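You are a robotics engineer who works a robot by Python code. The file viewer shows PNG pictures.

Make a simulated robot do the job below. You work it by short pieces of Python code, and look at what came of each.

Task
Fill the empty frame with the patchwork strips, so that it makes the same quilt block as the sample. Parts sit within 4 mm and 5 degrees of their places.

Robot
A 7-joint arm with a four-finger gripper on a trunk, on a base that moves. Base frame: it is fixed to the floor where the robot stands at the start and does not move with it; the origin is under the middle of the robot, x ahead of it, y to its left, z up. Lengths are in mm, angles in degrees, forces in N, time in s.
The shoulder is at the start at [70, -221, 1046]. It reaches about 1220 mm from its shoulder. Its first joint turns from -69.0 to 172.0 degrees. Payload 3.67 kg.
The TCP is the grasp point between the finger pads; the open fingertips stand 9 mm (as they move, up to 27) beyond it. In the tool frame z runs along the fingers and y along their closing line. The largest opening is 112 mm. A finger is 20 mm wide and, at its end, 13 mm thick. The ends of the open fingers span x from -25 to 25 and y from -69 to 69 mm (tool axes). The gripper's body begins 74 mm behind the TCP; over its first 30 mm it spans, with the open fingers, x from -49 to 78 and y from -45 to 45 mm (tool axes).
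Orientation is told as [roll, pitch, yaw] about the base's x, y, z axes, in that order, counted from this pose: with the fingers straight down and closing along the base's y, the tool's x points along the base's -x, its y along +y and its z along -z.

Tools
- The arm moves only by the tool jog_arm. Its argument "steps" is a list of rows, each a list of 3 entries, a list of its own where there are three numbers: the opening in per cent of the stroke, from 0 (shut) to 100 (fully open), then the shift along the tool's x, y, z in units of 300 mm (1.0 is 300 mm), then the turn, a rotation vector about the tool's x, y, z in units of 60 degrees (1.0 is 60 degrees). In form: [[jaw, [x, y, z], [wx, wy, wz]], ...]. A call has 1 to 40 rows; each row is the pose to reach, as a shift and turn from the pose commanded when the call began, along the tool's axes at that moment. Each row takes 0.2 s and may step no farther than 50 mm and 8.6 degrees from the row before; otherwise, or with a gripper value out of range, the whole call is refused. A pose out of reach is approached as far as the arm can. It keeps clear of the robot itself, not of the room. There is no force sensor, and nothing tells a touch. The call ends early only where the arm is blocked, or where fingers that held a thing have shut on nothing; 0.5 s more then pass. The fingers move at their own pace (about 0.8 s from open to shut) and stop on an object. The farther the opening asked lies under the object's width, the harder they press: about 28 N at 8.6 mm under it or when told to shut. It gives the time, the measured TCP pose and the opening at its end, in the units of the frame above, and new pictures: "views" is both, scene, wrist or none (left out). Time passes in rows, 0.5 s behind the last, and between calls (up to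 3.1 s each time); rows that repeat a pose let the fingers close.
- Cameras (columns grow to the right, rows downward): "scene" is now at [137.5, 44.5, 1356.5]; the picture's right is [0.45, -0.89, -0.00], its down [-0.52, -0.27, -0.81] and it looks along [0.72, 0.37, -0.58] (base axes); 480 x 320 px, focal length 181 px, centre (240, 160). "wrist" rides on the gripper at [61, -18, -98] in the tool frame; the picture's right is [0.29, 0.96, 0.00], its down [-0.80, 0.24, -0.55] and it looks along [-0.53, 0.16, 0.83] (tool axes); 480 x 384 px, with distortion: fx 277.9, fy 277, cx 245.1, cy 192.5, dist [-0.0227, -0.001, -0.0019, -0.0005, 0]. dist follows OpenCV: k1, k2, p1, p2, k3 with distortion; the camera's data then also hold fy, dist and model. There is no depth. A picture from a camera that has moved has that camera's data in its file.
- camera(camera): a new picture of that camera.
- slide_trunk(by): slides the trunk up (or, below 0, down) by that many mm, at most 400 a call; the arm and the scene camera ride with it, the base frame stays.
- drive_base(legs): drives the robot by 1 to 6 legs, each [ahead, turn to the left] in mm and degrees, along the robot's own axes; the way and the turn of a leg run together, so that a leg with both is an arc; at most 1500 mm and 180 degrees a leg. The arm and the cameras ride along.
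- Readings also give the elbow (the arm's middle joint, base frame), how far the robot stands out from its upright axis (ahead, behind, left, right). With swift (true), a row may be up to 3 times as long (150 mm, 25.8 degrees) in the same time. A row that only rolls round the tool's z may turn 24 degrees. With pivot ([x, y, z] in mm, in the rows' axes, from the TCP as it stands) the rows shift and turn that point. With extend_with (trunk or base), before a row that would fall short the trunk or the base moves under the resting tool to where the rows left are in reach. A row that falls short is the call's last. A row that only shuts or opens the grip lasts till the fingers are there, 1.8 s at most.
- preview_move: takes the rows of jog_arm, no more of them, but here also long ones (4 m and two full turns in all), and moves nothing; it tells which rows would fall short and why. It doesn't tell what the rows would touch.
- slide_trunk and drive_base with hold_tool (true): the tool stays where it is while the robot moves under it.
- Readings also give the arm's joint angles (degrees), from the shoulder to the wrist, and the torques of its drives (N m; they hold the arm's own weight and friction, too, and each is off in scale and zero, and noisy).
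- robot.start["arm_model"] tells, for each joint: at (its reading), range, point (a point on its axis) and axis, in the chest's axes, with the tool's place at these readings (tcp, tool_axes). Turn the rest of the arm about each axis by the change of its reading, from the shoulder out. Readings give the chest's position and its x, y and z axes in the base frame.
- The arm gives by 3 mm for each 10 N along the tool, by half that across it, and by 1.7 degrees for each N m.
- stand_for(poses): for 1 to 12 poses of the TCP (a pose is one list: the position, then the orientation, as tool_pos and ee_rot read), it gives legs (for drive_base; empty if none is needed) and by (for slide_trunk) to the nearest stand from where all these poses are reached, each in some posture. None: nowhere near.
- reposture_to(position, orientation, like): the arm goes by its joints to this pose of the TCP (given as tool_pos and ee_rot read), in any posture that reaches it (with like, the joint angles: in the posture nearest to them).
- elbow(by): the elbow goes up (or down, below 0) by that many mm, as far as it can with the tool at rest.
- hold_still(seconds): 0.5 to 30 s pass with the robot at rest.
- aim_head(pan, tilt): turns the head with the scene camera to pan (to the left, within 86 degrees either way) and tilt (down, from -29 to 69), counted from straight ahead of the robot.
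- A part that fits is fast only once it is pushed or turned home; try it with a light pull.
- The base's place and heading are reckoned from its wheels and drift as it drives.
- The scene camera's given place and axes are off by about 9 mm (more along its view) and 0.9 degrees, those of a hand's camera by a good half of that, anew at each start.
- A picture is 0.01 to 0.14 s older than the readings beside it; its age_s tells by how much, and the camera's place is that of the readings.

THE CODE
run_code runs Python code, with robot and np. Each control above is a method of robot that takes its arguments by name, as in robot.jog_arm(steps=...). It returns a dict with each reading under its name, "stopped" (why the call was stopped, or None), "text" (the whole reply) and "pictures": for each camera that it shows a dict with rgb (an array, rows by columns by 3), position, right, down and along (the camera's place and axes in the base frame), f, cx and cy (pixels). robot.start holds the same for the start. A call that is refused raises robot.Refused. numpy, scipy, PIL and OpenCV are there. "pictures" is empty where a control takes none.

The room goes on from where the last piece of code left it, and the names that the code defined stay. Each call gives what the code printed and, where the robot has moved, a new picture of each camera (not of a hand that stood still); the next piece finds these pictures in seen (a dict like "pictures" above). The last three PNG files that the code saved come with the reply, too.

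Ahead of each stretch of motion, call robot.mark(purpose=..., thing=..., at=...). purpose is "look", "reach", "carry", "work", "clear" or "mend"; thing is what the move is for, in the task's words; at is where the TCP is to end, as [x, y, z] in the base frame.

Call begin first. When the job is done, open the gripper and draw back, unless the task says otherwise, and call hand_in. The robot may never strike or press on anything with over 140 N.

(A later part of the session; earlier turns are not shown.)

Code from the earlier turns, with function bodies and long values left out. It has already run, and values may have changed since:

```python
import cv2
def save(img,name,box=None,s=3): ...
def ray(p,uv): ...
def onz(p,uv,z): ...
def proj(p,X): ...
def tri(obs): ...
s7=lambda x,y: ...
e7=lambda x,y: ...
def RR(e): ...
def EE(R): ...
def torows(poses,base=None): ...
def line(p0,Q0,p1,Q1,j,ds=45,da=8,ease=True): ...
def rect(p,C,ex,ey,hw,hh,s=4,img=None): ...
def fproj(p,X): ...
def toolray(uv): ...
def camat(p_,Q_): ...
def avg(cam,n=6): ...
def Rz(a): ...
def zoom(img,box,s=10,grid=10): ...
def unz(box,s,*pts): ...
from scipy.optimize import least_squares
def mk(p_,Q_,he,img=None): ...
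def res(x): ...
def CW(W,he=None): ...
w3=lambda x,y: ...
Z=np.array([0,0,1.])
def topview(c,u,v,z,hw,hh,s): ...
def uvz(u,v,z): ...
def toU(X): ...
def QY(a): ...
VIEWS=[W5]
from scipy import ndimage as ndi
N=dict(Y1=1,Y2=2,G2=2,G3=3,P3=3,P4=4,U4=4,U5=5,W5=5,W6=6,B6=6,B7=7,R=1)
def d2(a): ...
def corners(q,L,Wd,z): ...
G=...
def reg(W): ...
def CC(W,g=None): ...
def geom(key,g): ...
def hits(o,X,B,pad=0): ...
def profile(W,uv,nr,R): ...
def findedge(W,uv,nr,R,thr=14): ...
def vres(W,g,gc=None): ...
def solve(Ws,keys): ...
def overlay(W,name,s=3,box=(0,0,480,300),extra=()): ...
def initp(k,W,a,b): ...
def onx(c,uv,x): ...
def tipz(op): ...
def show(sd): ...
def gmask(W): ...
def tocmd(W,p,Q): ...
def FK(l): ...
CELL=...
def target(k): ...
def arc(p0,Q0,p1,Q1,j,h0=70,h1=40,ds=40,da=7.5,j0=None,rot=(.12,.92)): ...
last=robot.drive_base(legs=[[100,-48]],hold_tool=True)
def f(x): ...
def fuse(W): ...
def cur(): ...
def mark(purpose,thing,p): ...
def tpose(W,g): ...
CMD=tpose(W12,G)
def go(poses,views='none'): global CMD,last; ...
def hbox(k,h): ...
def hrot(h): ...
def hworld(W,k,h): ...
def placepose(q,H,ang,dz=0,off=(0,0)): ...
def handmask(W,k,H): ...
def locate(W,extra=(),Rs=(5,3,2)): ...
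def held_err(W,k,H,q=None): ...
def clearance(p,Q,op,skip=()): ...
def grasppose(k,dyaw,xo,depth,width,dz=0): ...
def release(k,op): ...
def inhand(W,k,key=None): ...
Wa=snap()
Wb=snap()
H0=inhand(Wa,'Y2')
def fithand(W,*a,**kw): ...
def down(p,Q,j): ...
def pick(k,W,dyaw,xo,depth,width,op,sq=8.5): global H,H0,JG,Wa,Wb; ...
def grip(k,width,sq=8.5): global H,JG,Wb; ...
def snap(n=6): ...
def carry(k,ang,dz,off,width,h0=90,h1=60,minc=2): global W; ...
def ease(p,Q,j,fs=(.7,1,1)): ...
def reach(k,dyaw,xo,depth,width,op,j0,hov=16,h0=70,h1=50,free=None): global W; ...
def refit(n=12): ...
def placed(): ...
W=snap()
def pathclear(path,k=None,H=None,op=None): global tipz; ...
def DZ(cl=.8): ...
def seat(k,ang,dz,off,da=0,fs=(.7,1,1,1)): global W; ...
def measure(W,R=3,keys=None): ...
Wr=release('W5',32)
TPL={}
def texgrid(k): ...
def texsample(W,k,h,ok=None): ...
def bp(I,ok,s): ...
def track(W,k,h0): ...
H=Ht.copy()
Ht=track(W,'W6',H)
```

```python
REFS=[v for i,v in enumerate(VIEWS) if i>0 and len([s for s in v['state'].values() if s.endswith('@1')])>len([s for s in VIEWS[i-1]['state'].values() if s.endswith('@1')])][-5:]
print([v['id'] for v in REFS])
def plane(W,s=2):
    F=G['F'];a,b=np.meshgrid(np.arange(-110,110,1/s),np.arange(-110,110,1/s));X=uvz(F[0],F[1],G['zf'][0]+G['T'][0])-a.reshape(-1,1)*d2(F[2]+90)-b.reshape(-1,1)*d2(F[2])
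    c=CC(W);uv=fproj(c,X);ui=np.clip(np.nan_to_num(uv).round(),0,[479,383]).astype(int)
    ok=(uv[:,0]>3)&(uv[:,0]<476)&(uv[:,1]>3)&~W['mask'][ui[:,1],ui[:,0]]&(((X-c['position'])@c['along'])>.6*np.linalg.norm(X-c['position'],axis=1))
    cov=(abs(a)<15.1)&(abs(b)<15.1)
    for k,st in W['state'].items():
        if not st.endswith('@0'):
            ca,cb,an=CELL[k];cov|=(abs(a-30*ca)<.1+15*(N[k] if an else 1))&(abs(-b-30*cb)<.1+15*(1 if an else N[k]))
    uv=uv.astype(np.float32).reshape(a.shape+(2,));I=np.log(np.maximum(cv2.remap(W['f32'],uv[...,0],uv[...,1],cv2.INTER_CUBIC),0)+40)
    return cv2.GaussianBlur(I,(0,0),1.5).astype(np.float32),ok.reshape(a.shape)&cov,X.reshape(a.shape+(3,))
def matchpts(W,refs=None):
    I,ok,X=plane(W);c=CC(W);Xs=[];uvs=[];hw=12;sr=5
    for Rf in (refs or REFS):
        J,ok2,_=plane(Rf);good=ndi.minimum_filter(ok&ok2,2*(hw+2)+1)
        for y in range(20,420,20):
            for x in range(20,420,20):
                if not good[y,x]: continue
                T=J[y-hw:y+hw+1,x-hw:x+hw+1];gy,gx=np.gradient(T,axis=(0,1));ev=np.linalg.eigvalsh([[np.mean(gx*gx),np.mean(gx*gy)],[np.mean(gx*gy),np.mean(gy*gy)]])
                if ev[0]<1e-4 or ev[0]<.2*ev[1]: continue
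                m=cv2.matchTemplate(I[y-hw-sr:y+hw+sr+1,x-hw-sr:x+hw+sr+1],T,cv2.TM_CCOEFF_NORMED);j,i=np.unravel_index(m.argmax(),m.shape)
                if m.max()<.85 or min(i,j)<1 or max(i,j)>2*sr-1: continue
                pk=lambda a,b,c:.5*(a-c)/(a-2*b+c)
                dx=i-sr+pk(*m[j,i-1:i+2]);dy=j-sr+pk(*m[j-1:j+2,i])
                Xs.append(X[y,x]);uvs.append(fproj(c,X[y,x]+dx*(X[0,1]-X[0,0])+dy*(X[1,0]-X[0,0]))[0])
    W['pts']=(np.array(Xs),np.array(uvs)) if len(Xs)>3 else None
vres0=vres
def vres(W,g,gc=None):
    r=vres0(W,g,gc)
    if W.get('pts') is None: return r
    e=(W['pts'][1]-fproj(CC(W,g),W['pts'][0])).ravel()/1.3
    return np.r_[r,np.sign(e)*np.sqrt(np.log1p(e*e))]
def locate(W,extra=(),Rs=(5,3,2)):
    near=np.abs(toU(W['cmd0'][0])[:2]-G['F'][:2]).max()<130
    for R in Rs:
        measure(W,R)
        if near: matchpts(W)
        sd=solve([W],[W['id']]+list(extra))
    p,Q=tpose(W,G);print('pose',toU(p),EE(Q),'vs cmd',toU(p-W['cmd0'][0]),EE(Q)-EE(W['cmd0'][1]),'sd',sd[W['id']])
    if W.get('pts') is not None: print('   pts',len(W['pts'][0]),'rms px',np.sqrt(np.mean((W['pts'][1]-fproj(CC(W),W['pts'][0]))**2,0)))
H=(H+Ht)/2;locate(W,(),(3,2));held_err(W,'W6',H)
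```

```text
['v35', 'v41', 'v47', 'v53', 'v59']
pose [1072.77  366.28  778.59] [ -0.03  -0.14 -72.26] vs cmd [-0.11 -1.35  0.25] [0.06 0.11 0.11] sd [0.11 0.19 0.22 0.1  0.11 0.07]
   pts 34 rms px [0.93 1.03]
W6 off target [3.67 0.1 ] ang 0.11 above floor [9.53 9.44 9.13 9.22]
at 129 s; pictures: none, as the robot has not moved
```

```python
JG=27;seat('W6',-180,DZ(),(-.2,.3));print(track(W,'W6',H)-H)
```

```text
t 129.5 cmd [1069.12  367.89  775.69] [ -0.26  -0.35 -72.48] err [-0.88 -0.96  0.01] [ 0.06 -0.05  0.08] op 29.5 
   q [93.3, 26.5, 79.0, 75.8, 95.2, 81.8, -27.9] tq [55.97, -0.02, 18.15, 0.77, 0.07, 0.22, -0.06] elb [777.9, 202.0, 1065.2] lean [0.0004, -0.0001] give -1.9
pose [1068.79  366.14  776.7 ] [ -0.1   -0.02 -72.39] vs cmd [-0.33 -1.75  1.02] [0.16 0.33 0.09] sd [0.12 0.18 0.19 0.09 0.11 0.07]
   pts 36 rms px [1.   1.06]
W6 off target [-0.36  0.03] ang -0.02 above floor [7.79 7.74 7.07 7.12]
tips above neighbours 1.55
track [-2.76 -0.2  23.85 -0.1  -0.32  0.22] rms 0.31
[-0.01  0.02  0.03  0.02 -0.11 -0.02]
at 130 s; pictures: scene, wrist, a.png
```

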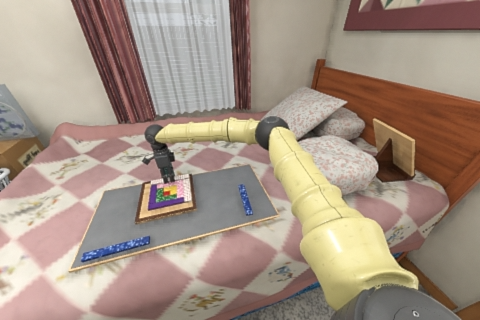

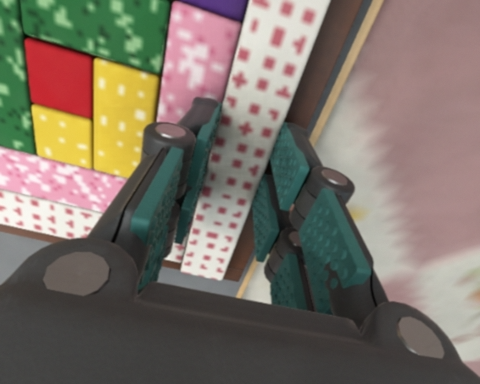

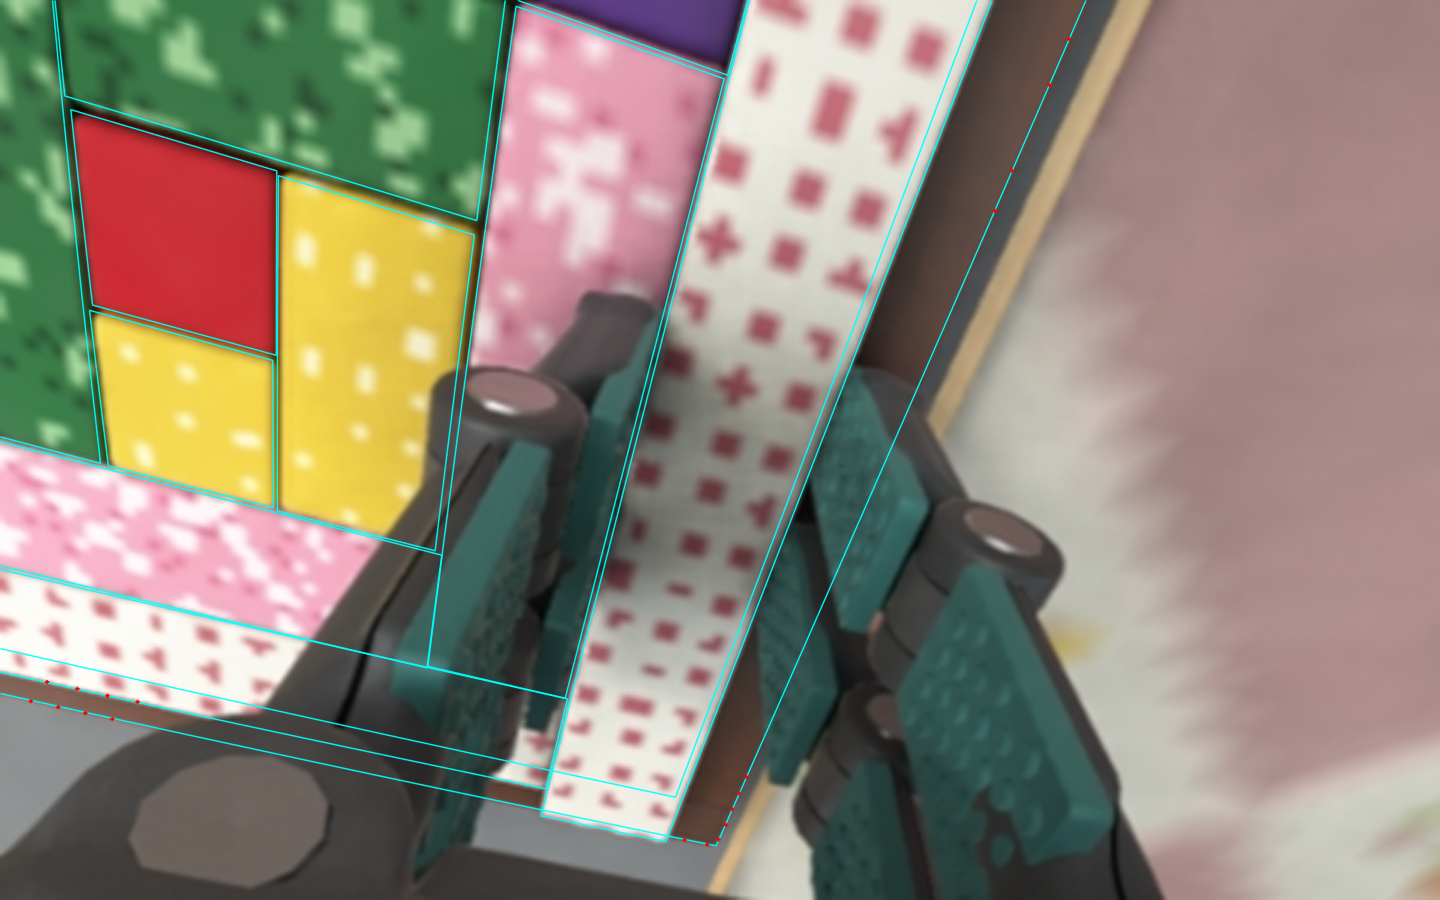

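```python
def flatcheck(k):
    h=H.copy();h[2]=tpose(Wr,G)[0][2]-G['zf'][0]-G['T'][0];h=track(Wr,k,h);held_err(Wr,k,h)
    B=toU(hworld(Wr,k,h));d=B[0]-B[3];q=target(k);G[k+'@1']=np.r_[B[4:,:2].mean(0),q[2]+(np.degrees(np.arctan2(d[1],d[0]))-q[2]+45)%90-45];REFS.append(Wr)
Wr=release('W6',32);flatcheck('W6');overlay(Wr,'a.png')
```

```text
t 130.3 cmd [1069.12  367.89  775.69] [ -0.26  -0.35 -72.48] err [-0.82  1.32  0.71] [ 0.06 -0.05  0.08] op 32.3 
   q [93.3, 26.4, 79.0, 75.6, 95.2, 81.8, -28.0] tq [55.44, 1.24, 17.35, 0.79, 0.11, 0.06, -0.1] elb [780.3, 202.3, 1067.5] lean [0.0004, -0.0002] give -1.3
pose [1069.37  367.16  777.29] [ -0.19  -0.06 -72.38] vs cmd [ 0.25 -0.73  1.6 ] [0.07 0.29 0.1 ] sd [0.11 0.17 0.18 0.09 0.09 0.06]
   pts 36 rms px [1.   1.14]
W6 placed off [-0.19  0.46 -0.11]
track [-2.96 -0.65 31.42 -0.06 -0.32  0.25] rms 0.27
W6 off target [-0.27  0.82] ang -0.08 above floor [0.76 0.7  0.09 0.15]
at 130 s; pictures: scene, wrist, a.png
```

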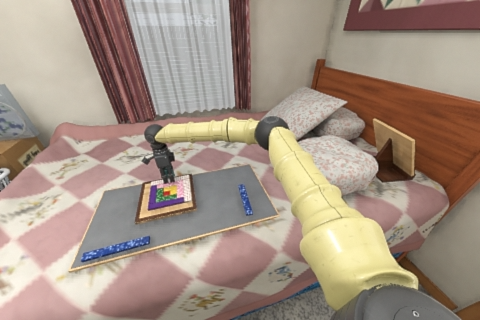

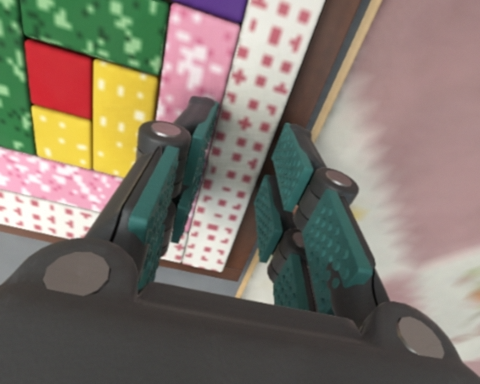

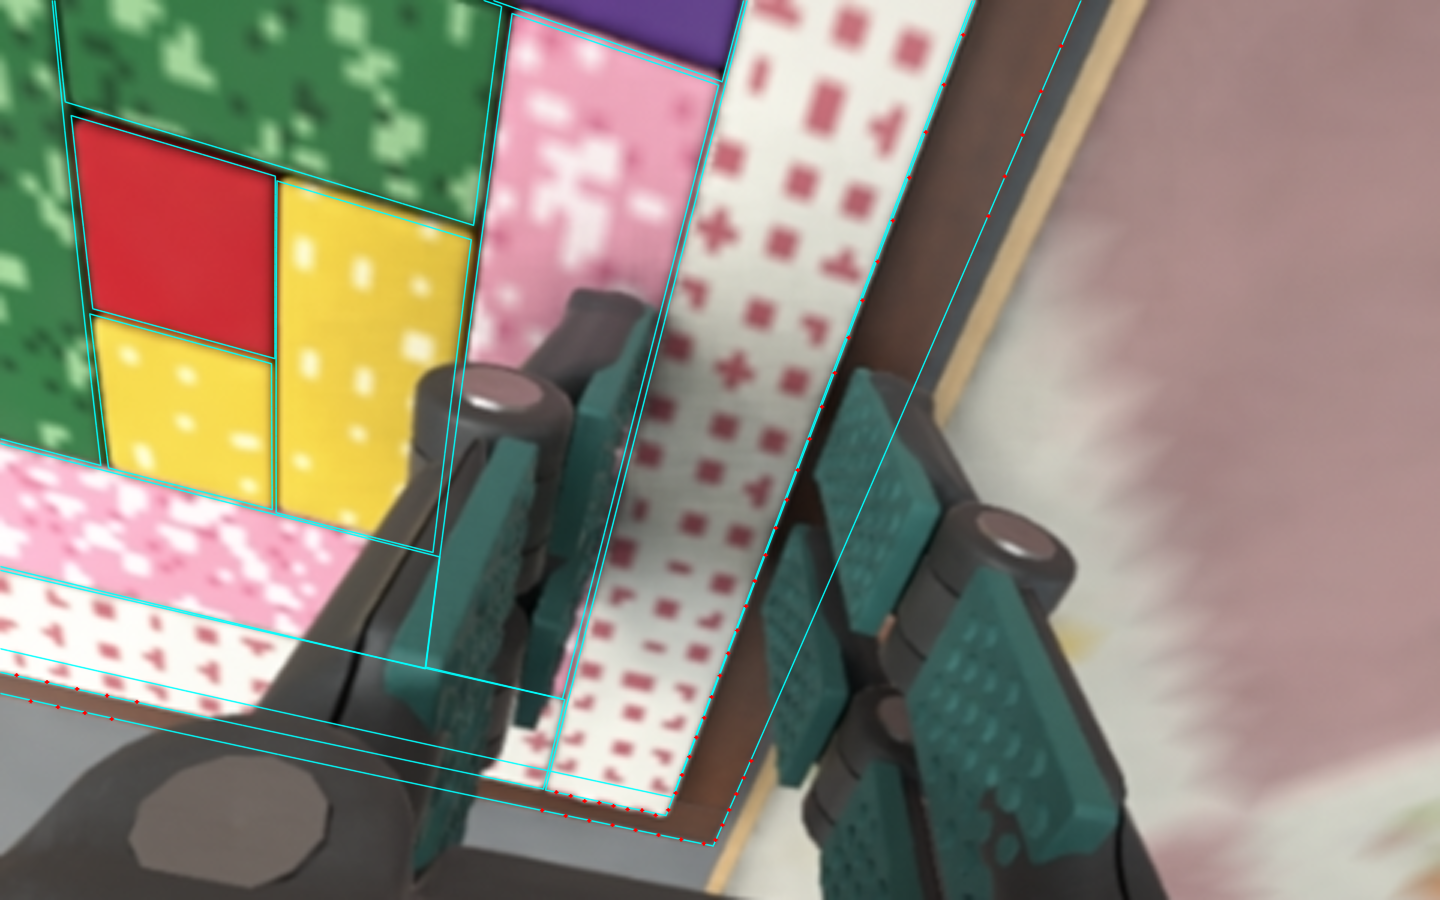

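```python
OFF=uvz(-1.4,-.8,.7)
reach('B6',0,-24,3,29,40,32,hov=14,h0=80,h1=55)
TPL['B6']=texsample(W,'B6',inhand(W,'B6'))
```

```text
clear {}
{'B6@0': 10.2, 'P4@1': 1.8, 'W6@1': 2.2, 'rim0': 9.3}
t 133.9 cmd [834.37  47.21 770.99] [ 0.    0.   11.94] err [-2.06  0.34  0.21] [ 0.2  -0.2  -0.34] op 40.4 
   q [95.0, 71.3, 77.2, 123.7, 86.8, 82.2, -108.3] tq [29.94, -2.23, 17.57, 3.68, 0.23, 0.19, 0.0] elb [675.2, -181.6, 1058.5] lean [0.0005, -0.0003] give -0.1
pose [832.56  46.98 770.89] [-0.02 -0.12 11.64] vs cmd [-1.82 -0.23 -0.09] [-0.02 -0.12 -0.3 ] sd [0.59 0.56 0.31 0.09 0.13 0.15]
seen at [-23.79   0.44  37.26  -0.06  -0.02   0.12]
at 134 s; pictures: scene, wrist, b.png
```

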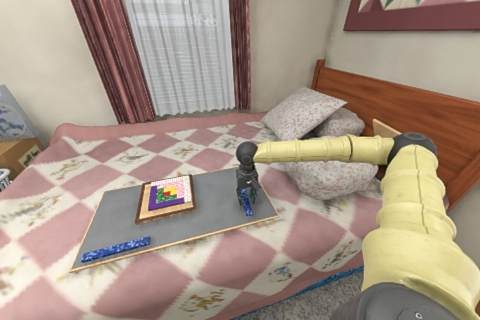

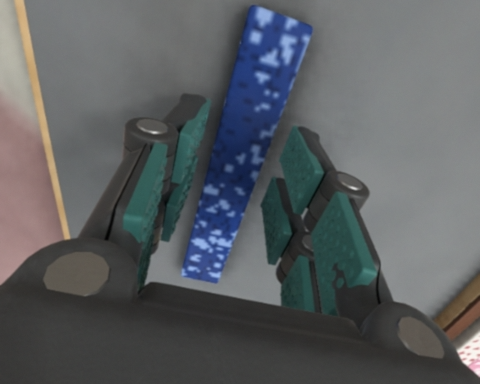

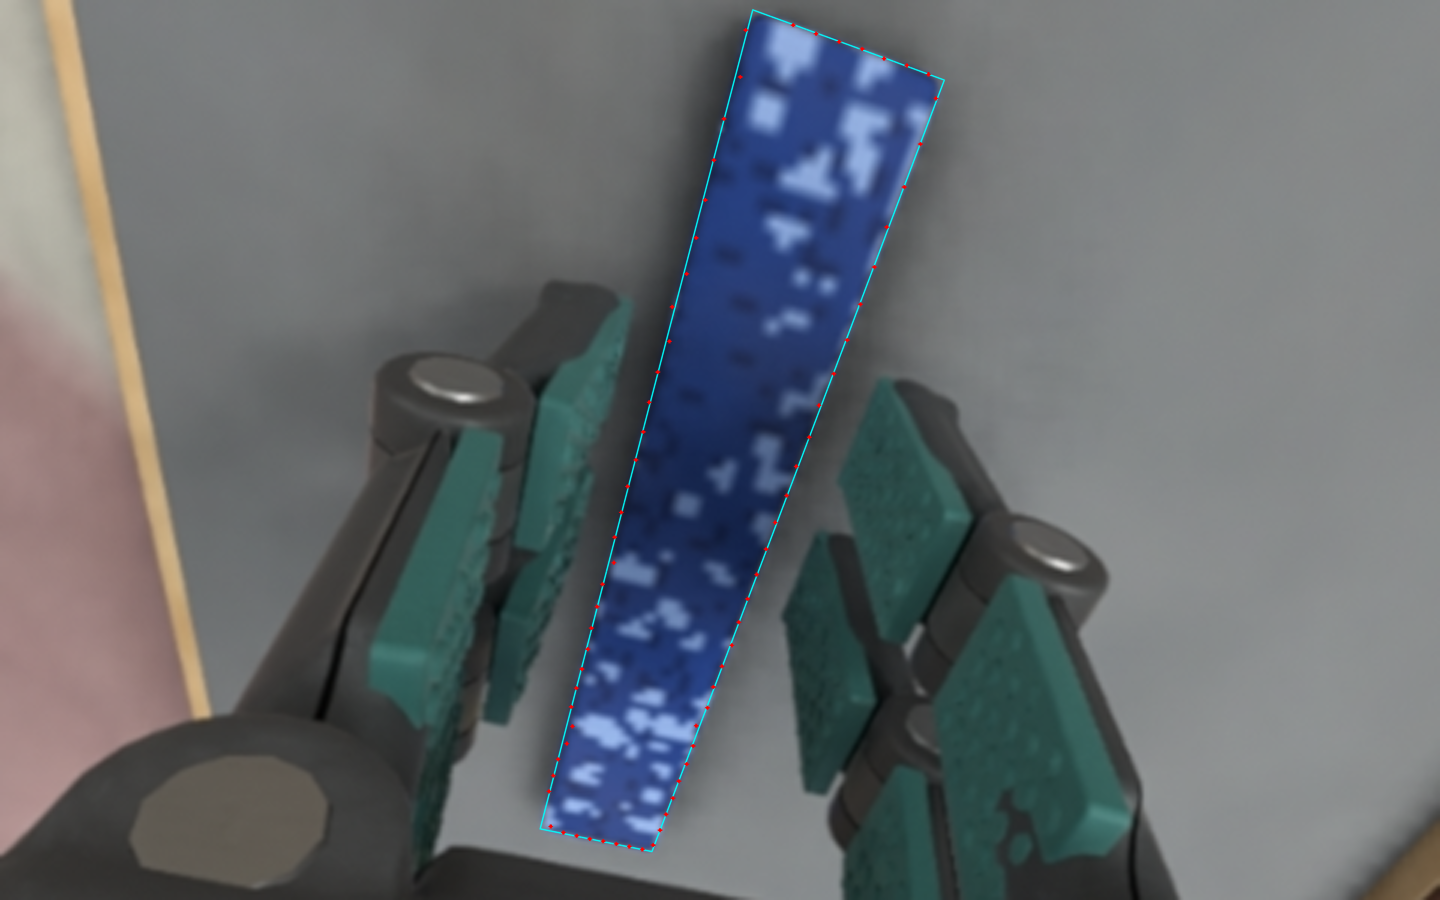

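```python
pick('B6',W,0,-3,3.1,29,36,7)
assert 28<last['opening']<31
H=track(Wb,'B6',H0);OFF=uvz(-1.3,-1.2,.5)
h=carry('B6',0,DZ(3.8),(-.2,3.3),29,h0=100,h1=70);Ht=track(W,'B6',H)
```

```text
clear {}
t 134.8 cmd [855.16  45.32 757.68] [ 0.02  0.12 11.99] err [-1.18 -0.71  0.52] [ 0.18 -0.22 -0.39] op 36.3 
   q [94.4, 70.1, 76.4, 120.6, 86.4, 80.9, -110.0] tq [31.37, -0.78, 17.76, 4.72, -0.05, 0.0, -0.08] elb [681.7, -173.6, 1058.1] lean [0.0006, -0.0005] give -0.1
pose [853.58  44.83 758.54] [ 0.21 -0.04 11.69] vs cmd [-1.58 -0.49  0.86] [ 0.19 -0.16 -0.3 ] sd [0.6  0.6  0.46 0.15 0.15 0.15]
before [-3.21  0.49 24.86  0.01  0.21  0.04] depth 2.139147922059749
Traceback (most recent call last):
  File "code75", line 2, in <module>
    pick('B6',W,0,-3,3.1,29,36,7)
    ~~~~^^^^^^^^^^^^^^^^^^^^^^^^^
  File "code42", line 9, in pick
    assert abs(tipz(width)-H0[2]-depth)<(1.5 if depth>5 else .7)
           ^^^^^^^^^^^^^^^^^^^^^^^^^^^^^^^^^^^^^^^^^^^^^^^^^^^^^
AssertionError
at 135 s; pictures: scene, wrist
```

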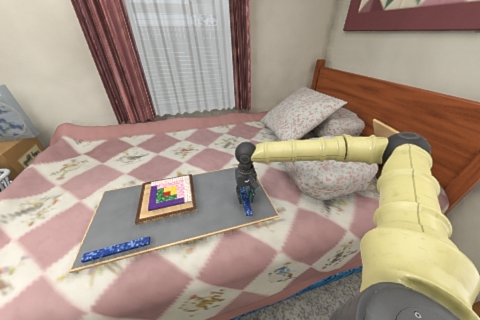

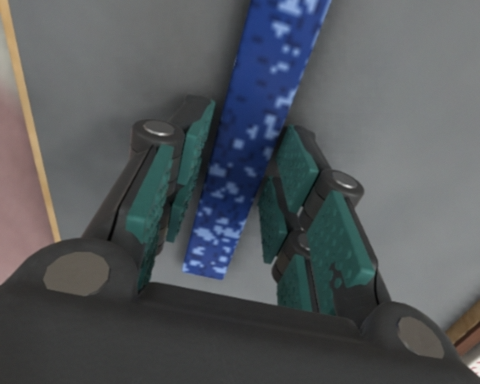

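```python
H0=track(Wa,'B6',H0);print(27-H0[2])
```

```text
track [-2.45  0.29 24.15 -0.11 -0.07  0.06] rms 0.14
2.8546222361059748
at 135 s; pictures: none, as the robot has not moved
```

```python
go([(CMD[0]-Z*.6,CMD[1],36)]);H0[2]-=.6;grip('B6',29,7)
assert 28<last['opening']<31
H=track(Wb,'B6',H0);assert H[2]<24.4
OFF=uvz(-1.3,-1.2,.5)
h=carry('B6',0,DZ(3.8),(-.2,3.3),29,h0=100,h1=70);Ht=track(W,'B6',H)
```

```text
t 135.6 cmd [855.16  45.32 757.08] [ 0.02  0.12 11.99] err [-1.63 -0.47  0.62] [ 0.18 -0.22 -0.39] op 36.3 
   q [94.4, 70.1, 76.4, 120.6, 86.3, 80.8, -110.0] tq [30.25, -2.67, 16.92, 3.61, 0.1, -0.06, -0.04] elb [681.7, -173.6, 1058.1] lean [0.0005, -0.0005] give -0.8
t 136.5 cmd [855.16  45.32 757.08] [ 0.02  0.12 11.99] err [-2.03 -1.09  1.12] [ 0.28 -0.22 -0.39] op 30.0 
   q [94.4, 70.1, 76.4, 120.6, 86.4, 80.8, -110.1] tq [30.56, -2.92, 16.66, 3.65, 0.01, 0.11, -0.24] elb [683.5, -172.4, 1054.4] lean [0.0005, -0.0004] give -0.4
held [-2.39 -0.12 24.3   0.14  0.04 -0.78] +- [1.17 0.08 0.36 0.1  0.47 0.48]
pose [853.15  44.56 757.98] [ 0.3  -0.   11.73] vs cmd [-2.   -0.76  0.9 ] [ 0.28 -0.12 -0.27] sd [0.6  0.6  0.6  0.15 0.15 0.15]
track [-3.26 -0.27 23.7  -0.06  0.13 -0.03] rms 0.19
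[ 0.13  0.03 17.69] {'U4@1': 3.4, 'U5@1': 3.7, 'W6@1': 3.5, 'rim0': 7.4, 'rim1': 7.3}
t 139.9 cmd [992.19 473.44 778.46] [ 0.13  0.03 17.69] err [-2.37  0.33  0.54] [ 0.17 -0.03  0.01] op 30.0 
   q [92.7, 19.8, 80.6, 80.3, 94.1, 81.8, -106.7] tq [54.28, 1.49, 18.08, 1.87, 0.05, -0.03, 0.05] elb [770.5, 261.4, 1064.8] lean [0.0005, -0.0001] give -0.5
pose [990.23 473.14 779.79] [ 0.3   0.17 17.69] vs cmd [-1.97 -0.3   1.34] [ 0.16  0.14 -0.  ] sd [0.16 0.12 0.2  0.12 0.09 0.06]
   pts 41 rms px [0.99 1.02]
held [-3.17 -0.22 23.65 -0.11  0.12  0.04] +- [1.03 0.07 0.34 0.08 0.46 0.42]
B6 off target [-0.95  4.29] ang -0.0 above floor [10.89 10.81 10.38 10.46]
track [-3.27 -0.28 23.65 -0.05  0.13  0.04] rms 0.19
at 140 s; pictures: scene, wrist, a.png
```

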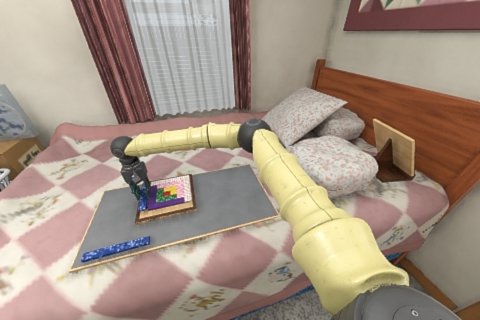

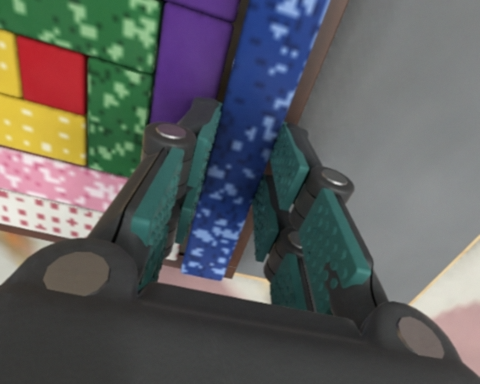

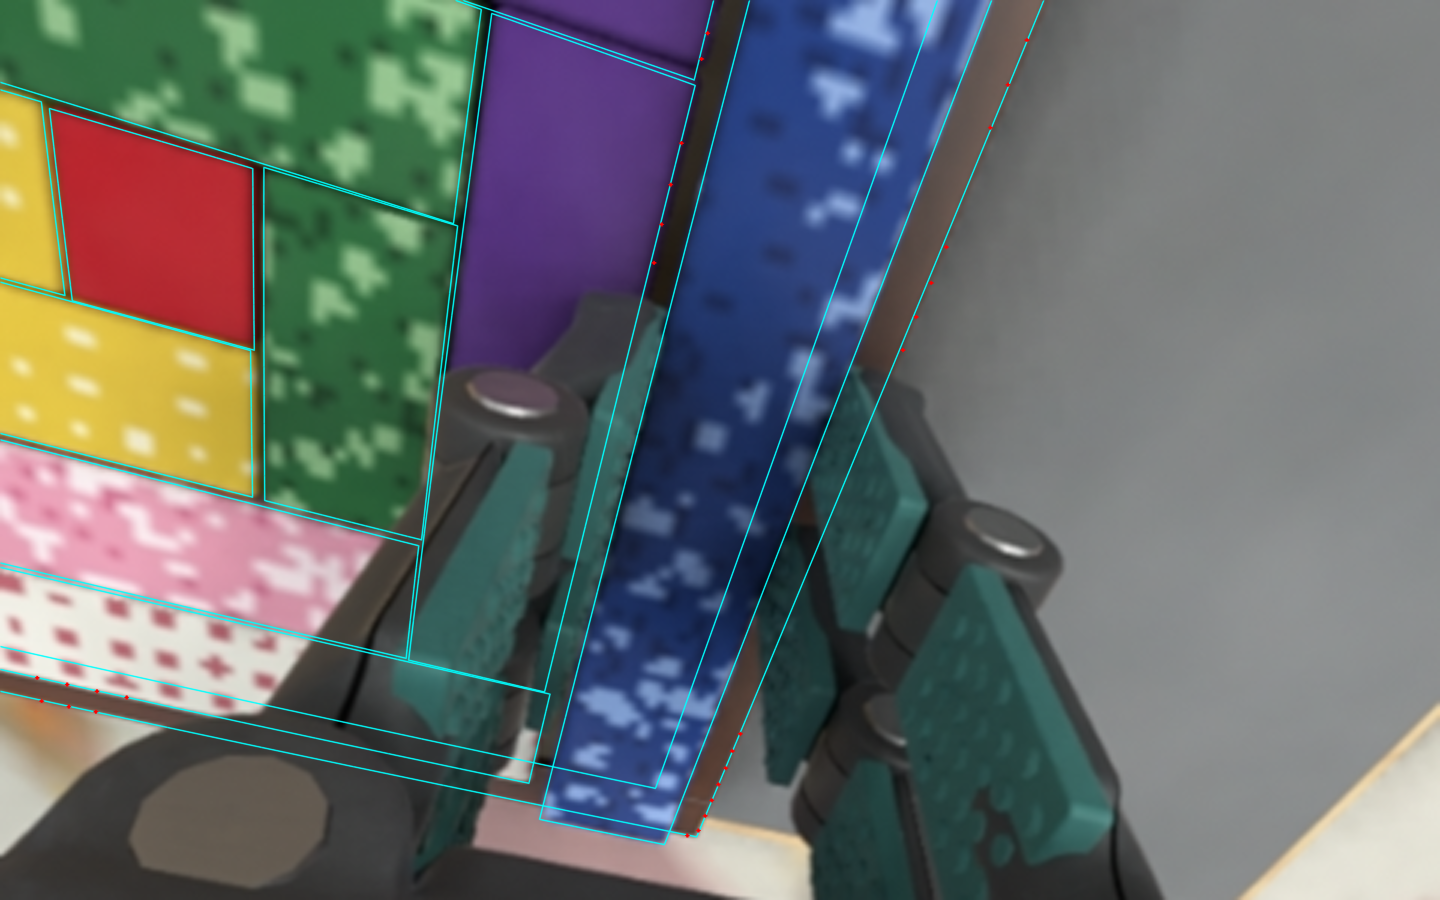

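```python
H=(H+Ht)/2;JG=27;seat('B6',0,DZ(1.1),(-.3,-.35));print(track(W,'B6',H)-H)
```

```text
t 140.9 cmd [992.74 468.89 774.92] [-0.03 -0.14 17.7 ] err [-0.82  0.38 -0.22] [-0.17 -0.06  0.  ] op 30.0 
   q [92.7, 20.1, 80.2, 80.6, 93.8, 81.7, -106.7] tq [53.58, 1.52, 18.34, 1.62, 0.02, 0.24, -0.18] elb [768.9, 259.2, 1063.3] lean [0.0003, -0.0001] give -1.5
pose [990.93 468.52 775.64] [-0.15 -0.1  17.67] vs cmd [-1.82 -0.38  0.73] [-0.12  0.05 -0.03] sd [0.16 0.11 0.18 0.1  0.09 0.06]
   pts 40 rms px [1.34 1.08]
B6 off target [-0.1  -0.59] ang -0.03 above floor [6.31 6.45 6.74 6.59]
tips above neighbours 0.49
track [-3.27 -0.27 23.65 -0.03  0.12  0.03] rms 0.18
[ 0.    0.   -0.02  0.02 -0.01  0.03]
at 141 s; pictures: scene, wrist, a.png
```

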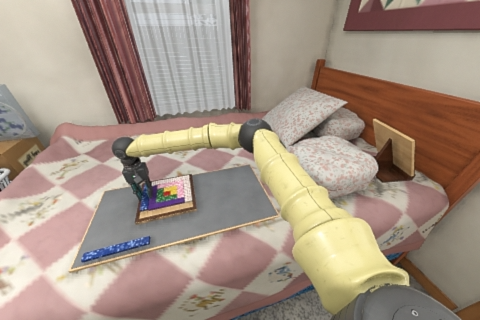

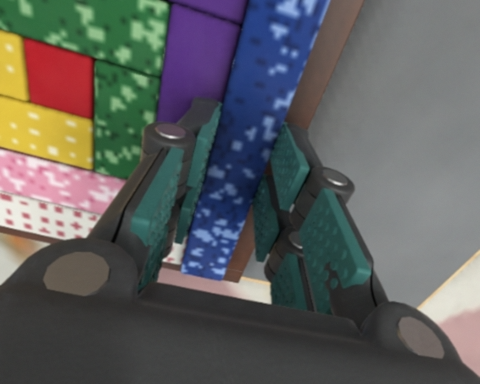

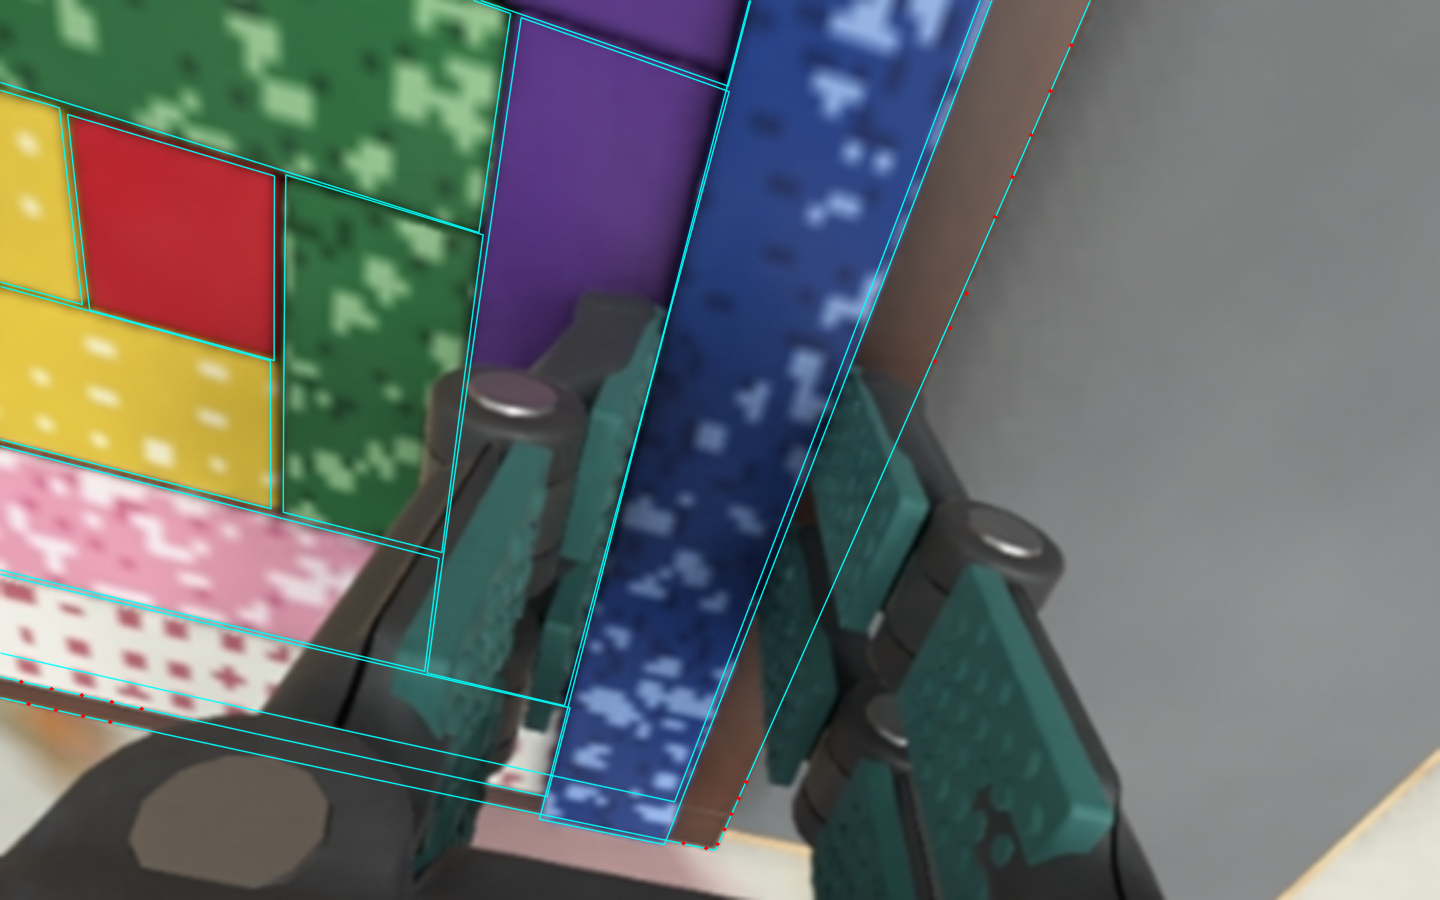

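```python
Wr=release('B6',32);flatcheck('B6');overlay(Wr,'a.png')
```

```text
t 141.5 cmd [992.74 468.89 774.92] [-0.03 -0.14 17.7 ] err [-0.21 -1.78  1.58] [-0.07 -0.06  0.  ] op 32.4 
   q [92.7, 20.1, 80.3, 80.6, 93.9, 81.7, -106.7] tq [54.61, 0.19, 18.36, 2.66, 0.06, 0.19, -0.06] elb [769.5, 258.6, 1063.5] lean [0.0003, -0.0001] give -0.5
pose [991.26 468.18 776.33] [-0.06 -0.07 17.66] vs cmd [-1.48 -0.72  1.42] [-0.02  0.08 -0.03] sd [0.16 0.11 0.17 0.09 0.08 0.06]
   pts 38 rms px [1.35 1.1 ]
B6 placed off [ 0.91 -0.53 -0.18]
track [-3.03 -0.04 30.27  0.03 -0.24  0.07] rms 0.16
B6 off target [-0.02 -0.58] ang -0.12 above floor [0.66 0.57 0.56 0.65]
at 142 s; pictures: scene, wrist, a.png
```

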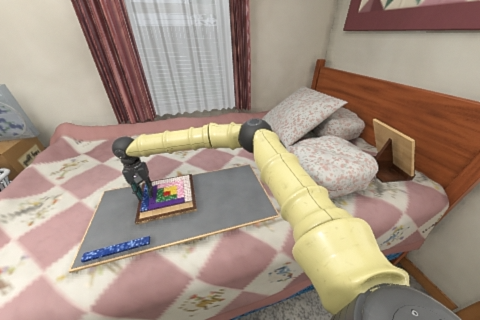

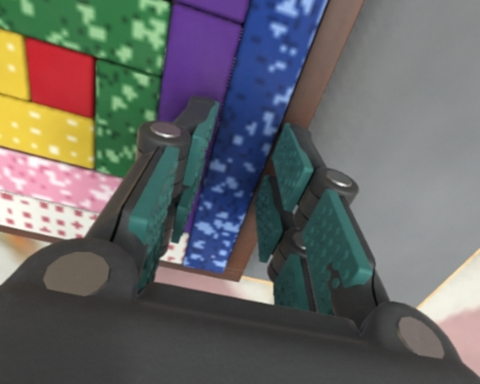

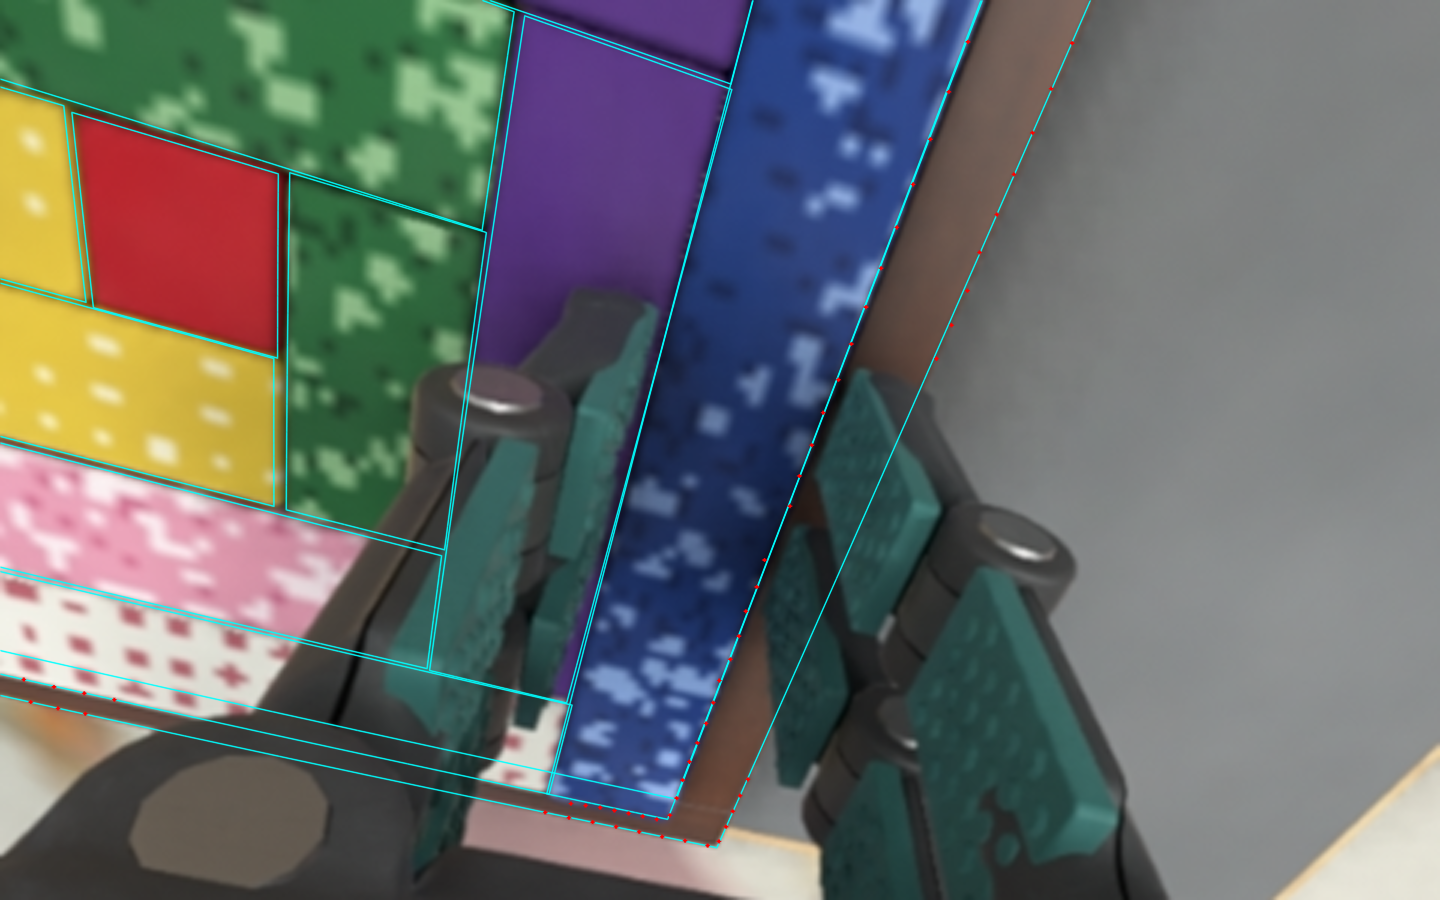

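```python
OFF=uvz(-.9,-.7,.8)
reach('B7',-180,-40,3,29,40,32,hov=42,h0=70,h1=35)
TPL['B7']=texsample(W,'B7',inhand(W,'B7'));Wh=W
```

```text
clear {}
{'U4@1': 1.1, 'B6@1': 1.4, 'rim1': 8.8}
t 145.0 cmd [769.26 583.25 798.89] [  0.     0.   -71.28] err [-1.03 -0.72  1.61] [ 0.2  -0.2  -0.02] op 40.5 
   q [97.4, 10.3, 79.1, 98.3, 95.7, 79.8, 9.2] tq [48.7, 2.58, 18.64, 0.01, 0.15, -0.03, -0.06] elb [737.5, 341.1, 1105.2] lean [0.0005, 0.0001] give 0.2
pose [768.37 582.47 800.34] [  0.14  -0.16 -71.29] vs cmd [-0.89 -0.78  1.46] [ 0.14 -0.16 -0.01] sd [0.58 0.59 0.37 0.13 0.08 0.15]
seen at [-39.81   0.09  66.76   0.02   0.14   0.16]
at 145 s; pictures: scene, wrist, b.png
```

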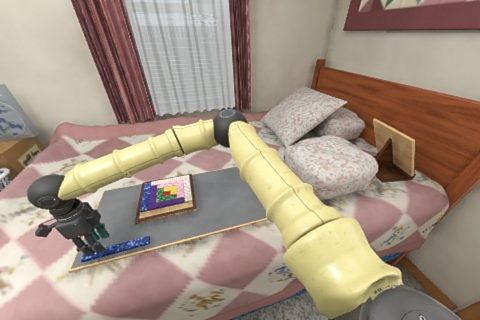

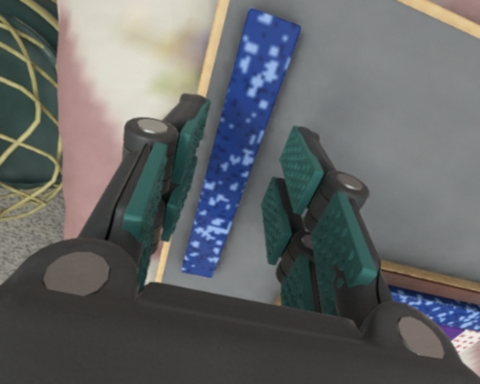

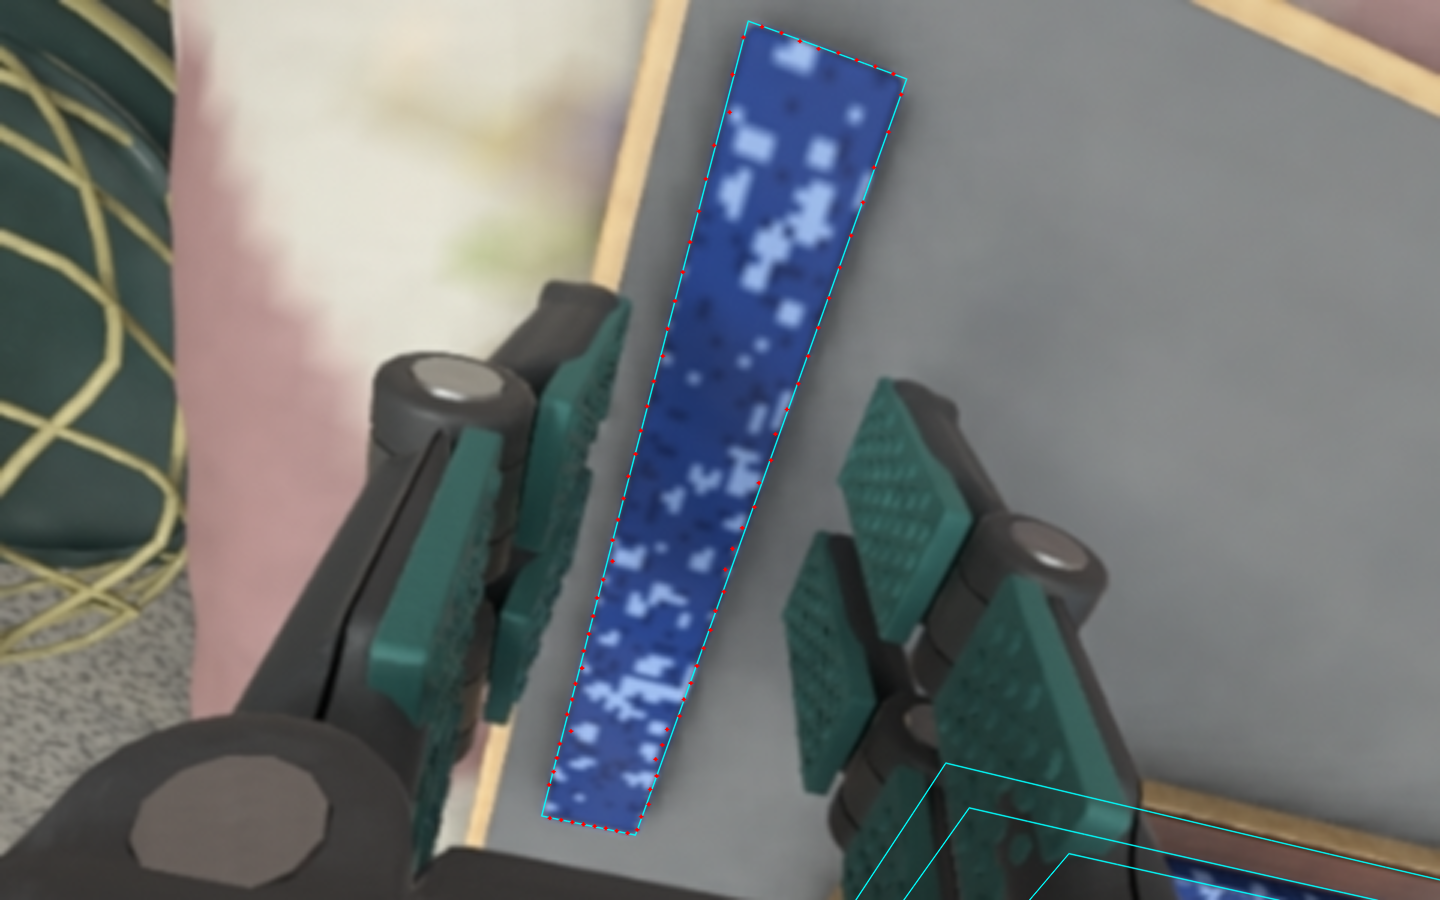

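```python
pg,Qg=grasppose('B7',-180,-17,3.1,29);p,Q=tocmd(W,pg,Qg);p=p+Z*.3
go(down(p,Q,36));Wa=snap();locate(Wa,(),(3,2));H0=track(Wa,'B7',inhand(Wa,'B7'));print(27-H0[2])
assert 2.8<27-H0[2]<4
grip('B7',29,7);H=track(Wb,'B7',H0)
```

```text
t 146.3 cmd [769.82 560.26 756.43] [ -0.14   0.16 -71.3 ] err [-0.41  0.42  1.07] [-0.26 -0.06 -0.1 ] op 36.0 
   q [95.3, 12.5, 76.6, 100.4, 93.2, 77.1, 9.3] tq [48.25, 1.12, 18.17, 2.0, -0.08, -0.14, -0.14] elb [749.4, 323.8, 1085.5] lean [0.0004, -0.0002] give 0.1
pose [768.85 559.8  757.62] [ -0.34   0.11 -71.3 ] vs cmd [-0.96 -0.46  1.19] [-0.2  -0.04 -0.  ] sd [0.22 0.57 0.44 0.15 0.15 0.07]
track [-16.62   0.17  23.4    0.05  -0.36  -0.03] rms 0.14
3.6017858409454355
t 147.0 cmd [769.82 560.26 756.43] [ -0.14   0.16 -71.3 ] err [-0.1   0.42  0.67] [-0.06  0.14 -0.  ] op 29.7 
   q [95.2, 12.7, 76.6, 100.6, 93.0, 76.7, 9.3] tq [48.23, 2.27, 17.66, 1.29, 0.16, 0.07, -0.19] elb [749.7, 322.8, 1082.1] lean [0.0003, -0.0001] give 0.7
held [-16.6   -0.22  23.24  -0.06  -0.4   -0.27] +- [3.   0.08 0.36 0.07 0.49 0.4 ]
pose [769.87 559.28 756.89] [ -0.22   0.41 -71.25] vs cmd [ 0.06 -0.99  0.46] [-0.08  0.25  0.05] sd [0.6  0.6  0.6  0.15 0.15 0.15]
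track [-16.56  -0.32  22.83   0.01  -0.18  -0.47] rms 0.17
at 147 s; pictures: scene, wrist, a.png
```

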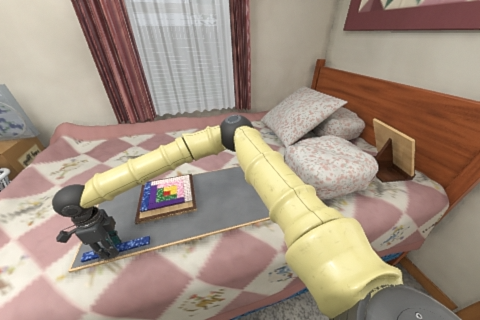

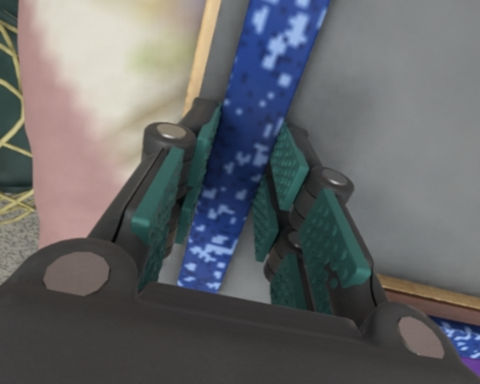

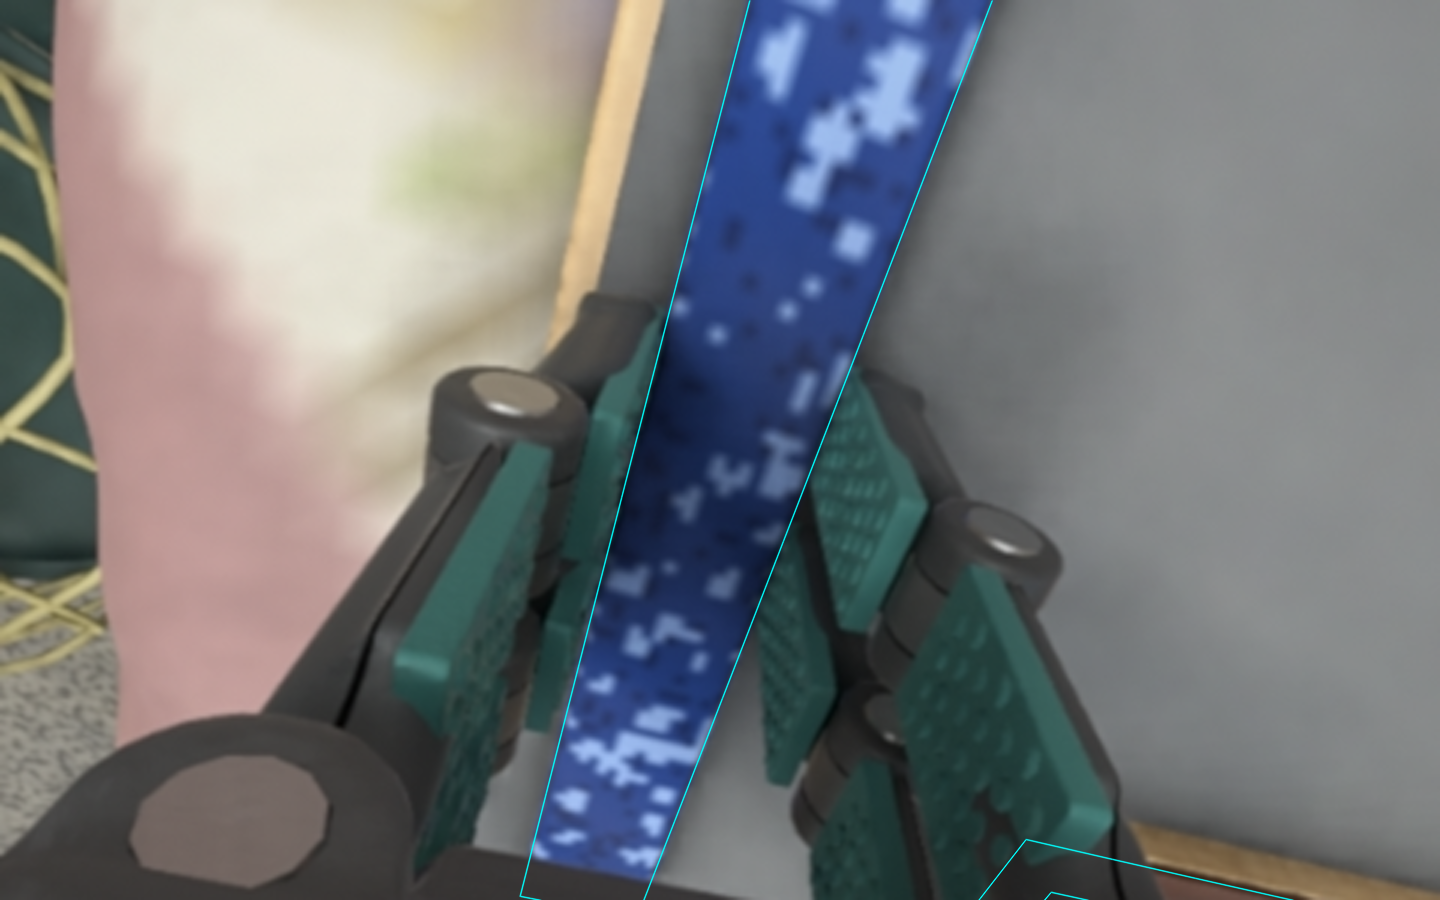

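```python
OFF=uvz(-1.1,-1.1,.5)
h=carry('B7',-180,DZ(3.3),(-3,0),29,h0=90,h1=55);Ht=track(W,'B7',H);held_err(W,'B7',Ht)
```

```text
[ -0.18   0.47 -72.23] {'U5@1': 3.1, 'W5@1': 3.9, 'B6@1': 4.0, 'rim1': 7.7, 'rim2': 7.6, 'rim3': 7.7}
t 149.3 cmd [887.51 396.63 778.09] [ -0.18   0.47 -72.23] err [-1.18 -0.91  0.61] [-0.02 -0.17  0.03] op 29.7 
   q [96.3, 30.5, 76.6, 102.4, 93.6, 78.7, -5.9] tq [50.25, 0.24, 18.21, 2.27, 0.14, -0.02, 0.01] elb [779.2, 161.9, 1089.4] lean [0.0004, -0.0001] give 0.1
pose [886.61 396.12 778.41] [ -0.24   0.3  -72.28] vs cmd [-0.91 -0.5   0.32] [-0.06 -0.17 -0.04] sd [0.15 0.19 0.25 0.14 0.08 0.09]
   pts 47 rms px [0.91 0.79]
held [-16.53  -0.32  22.76   0.03  -0.2   -0.52] +- [3.   0.07 0.35 0.07 0.49 0.39]
B7 off target [-2.86  0.5 ] ang -0.04 above floor [ 9.71  9.75 10.37 10.34]
track [-16.55  -0.33  22.8    0.03  -0.14  -0.45] rms 0.18
B7 off target [-2.88  0.51] ang -0.06 above floor [ 9.78  9.83 10.36 10.31]
at 149 s; pictures: scene, wrist, a.png
```

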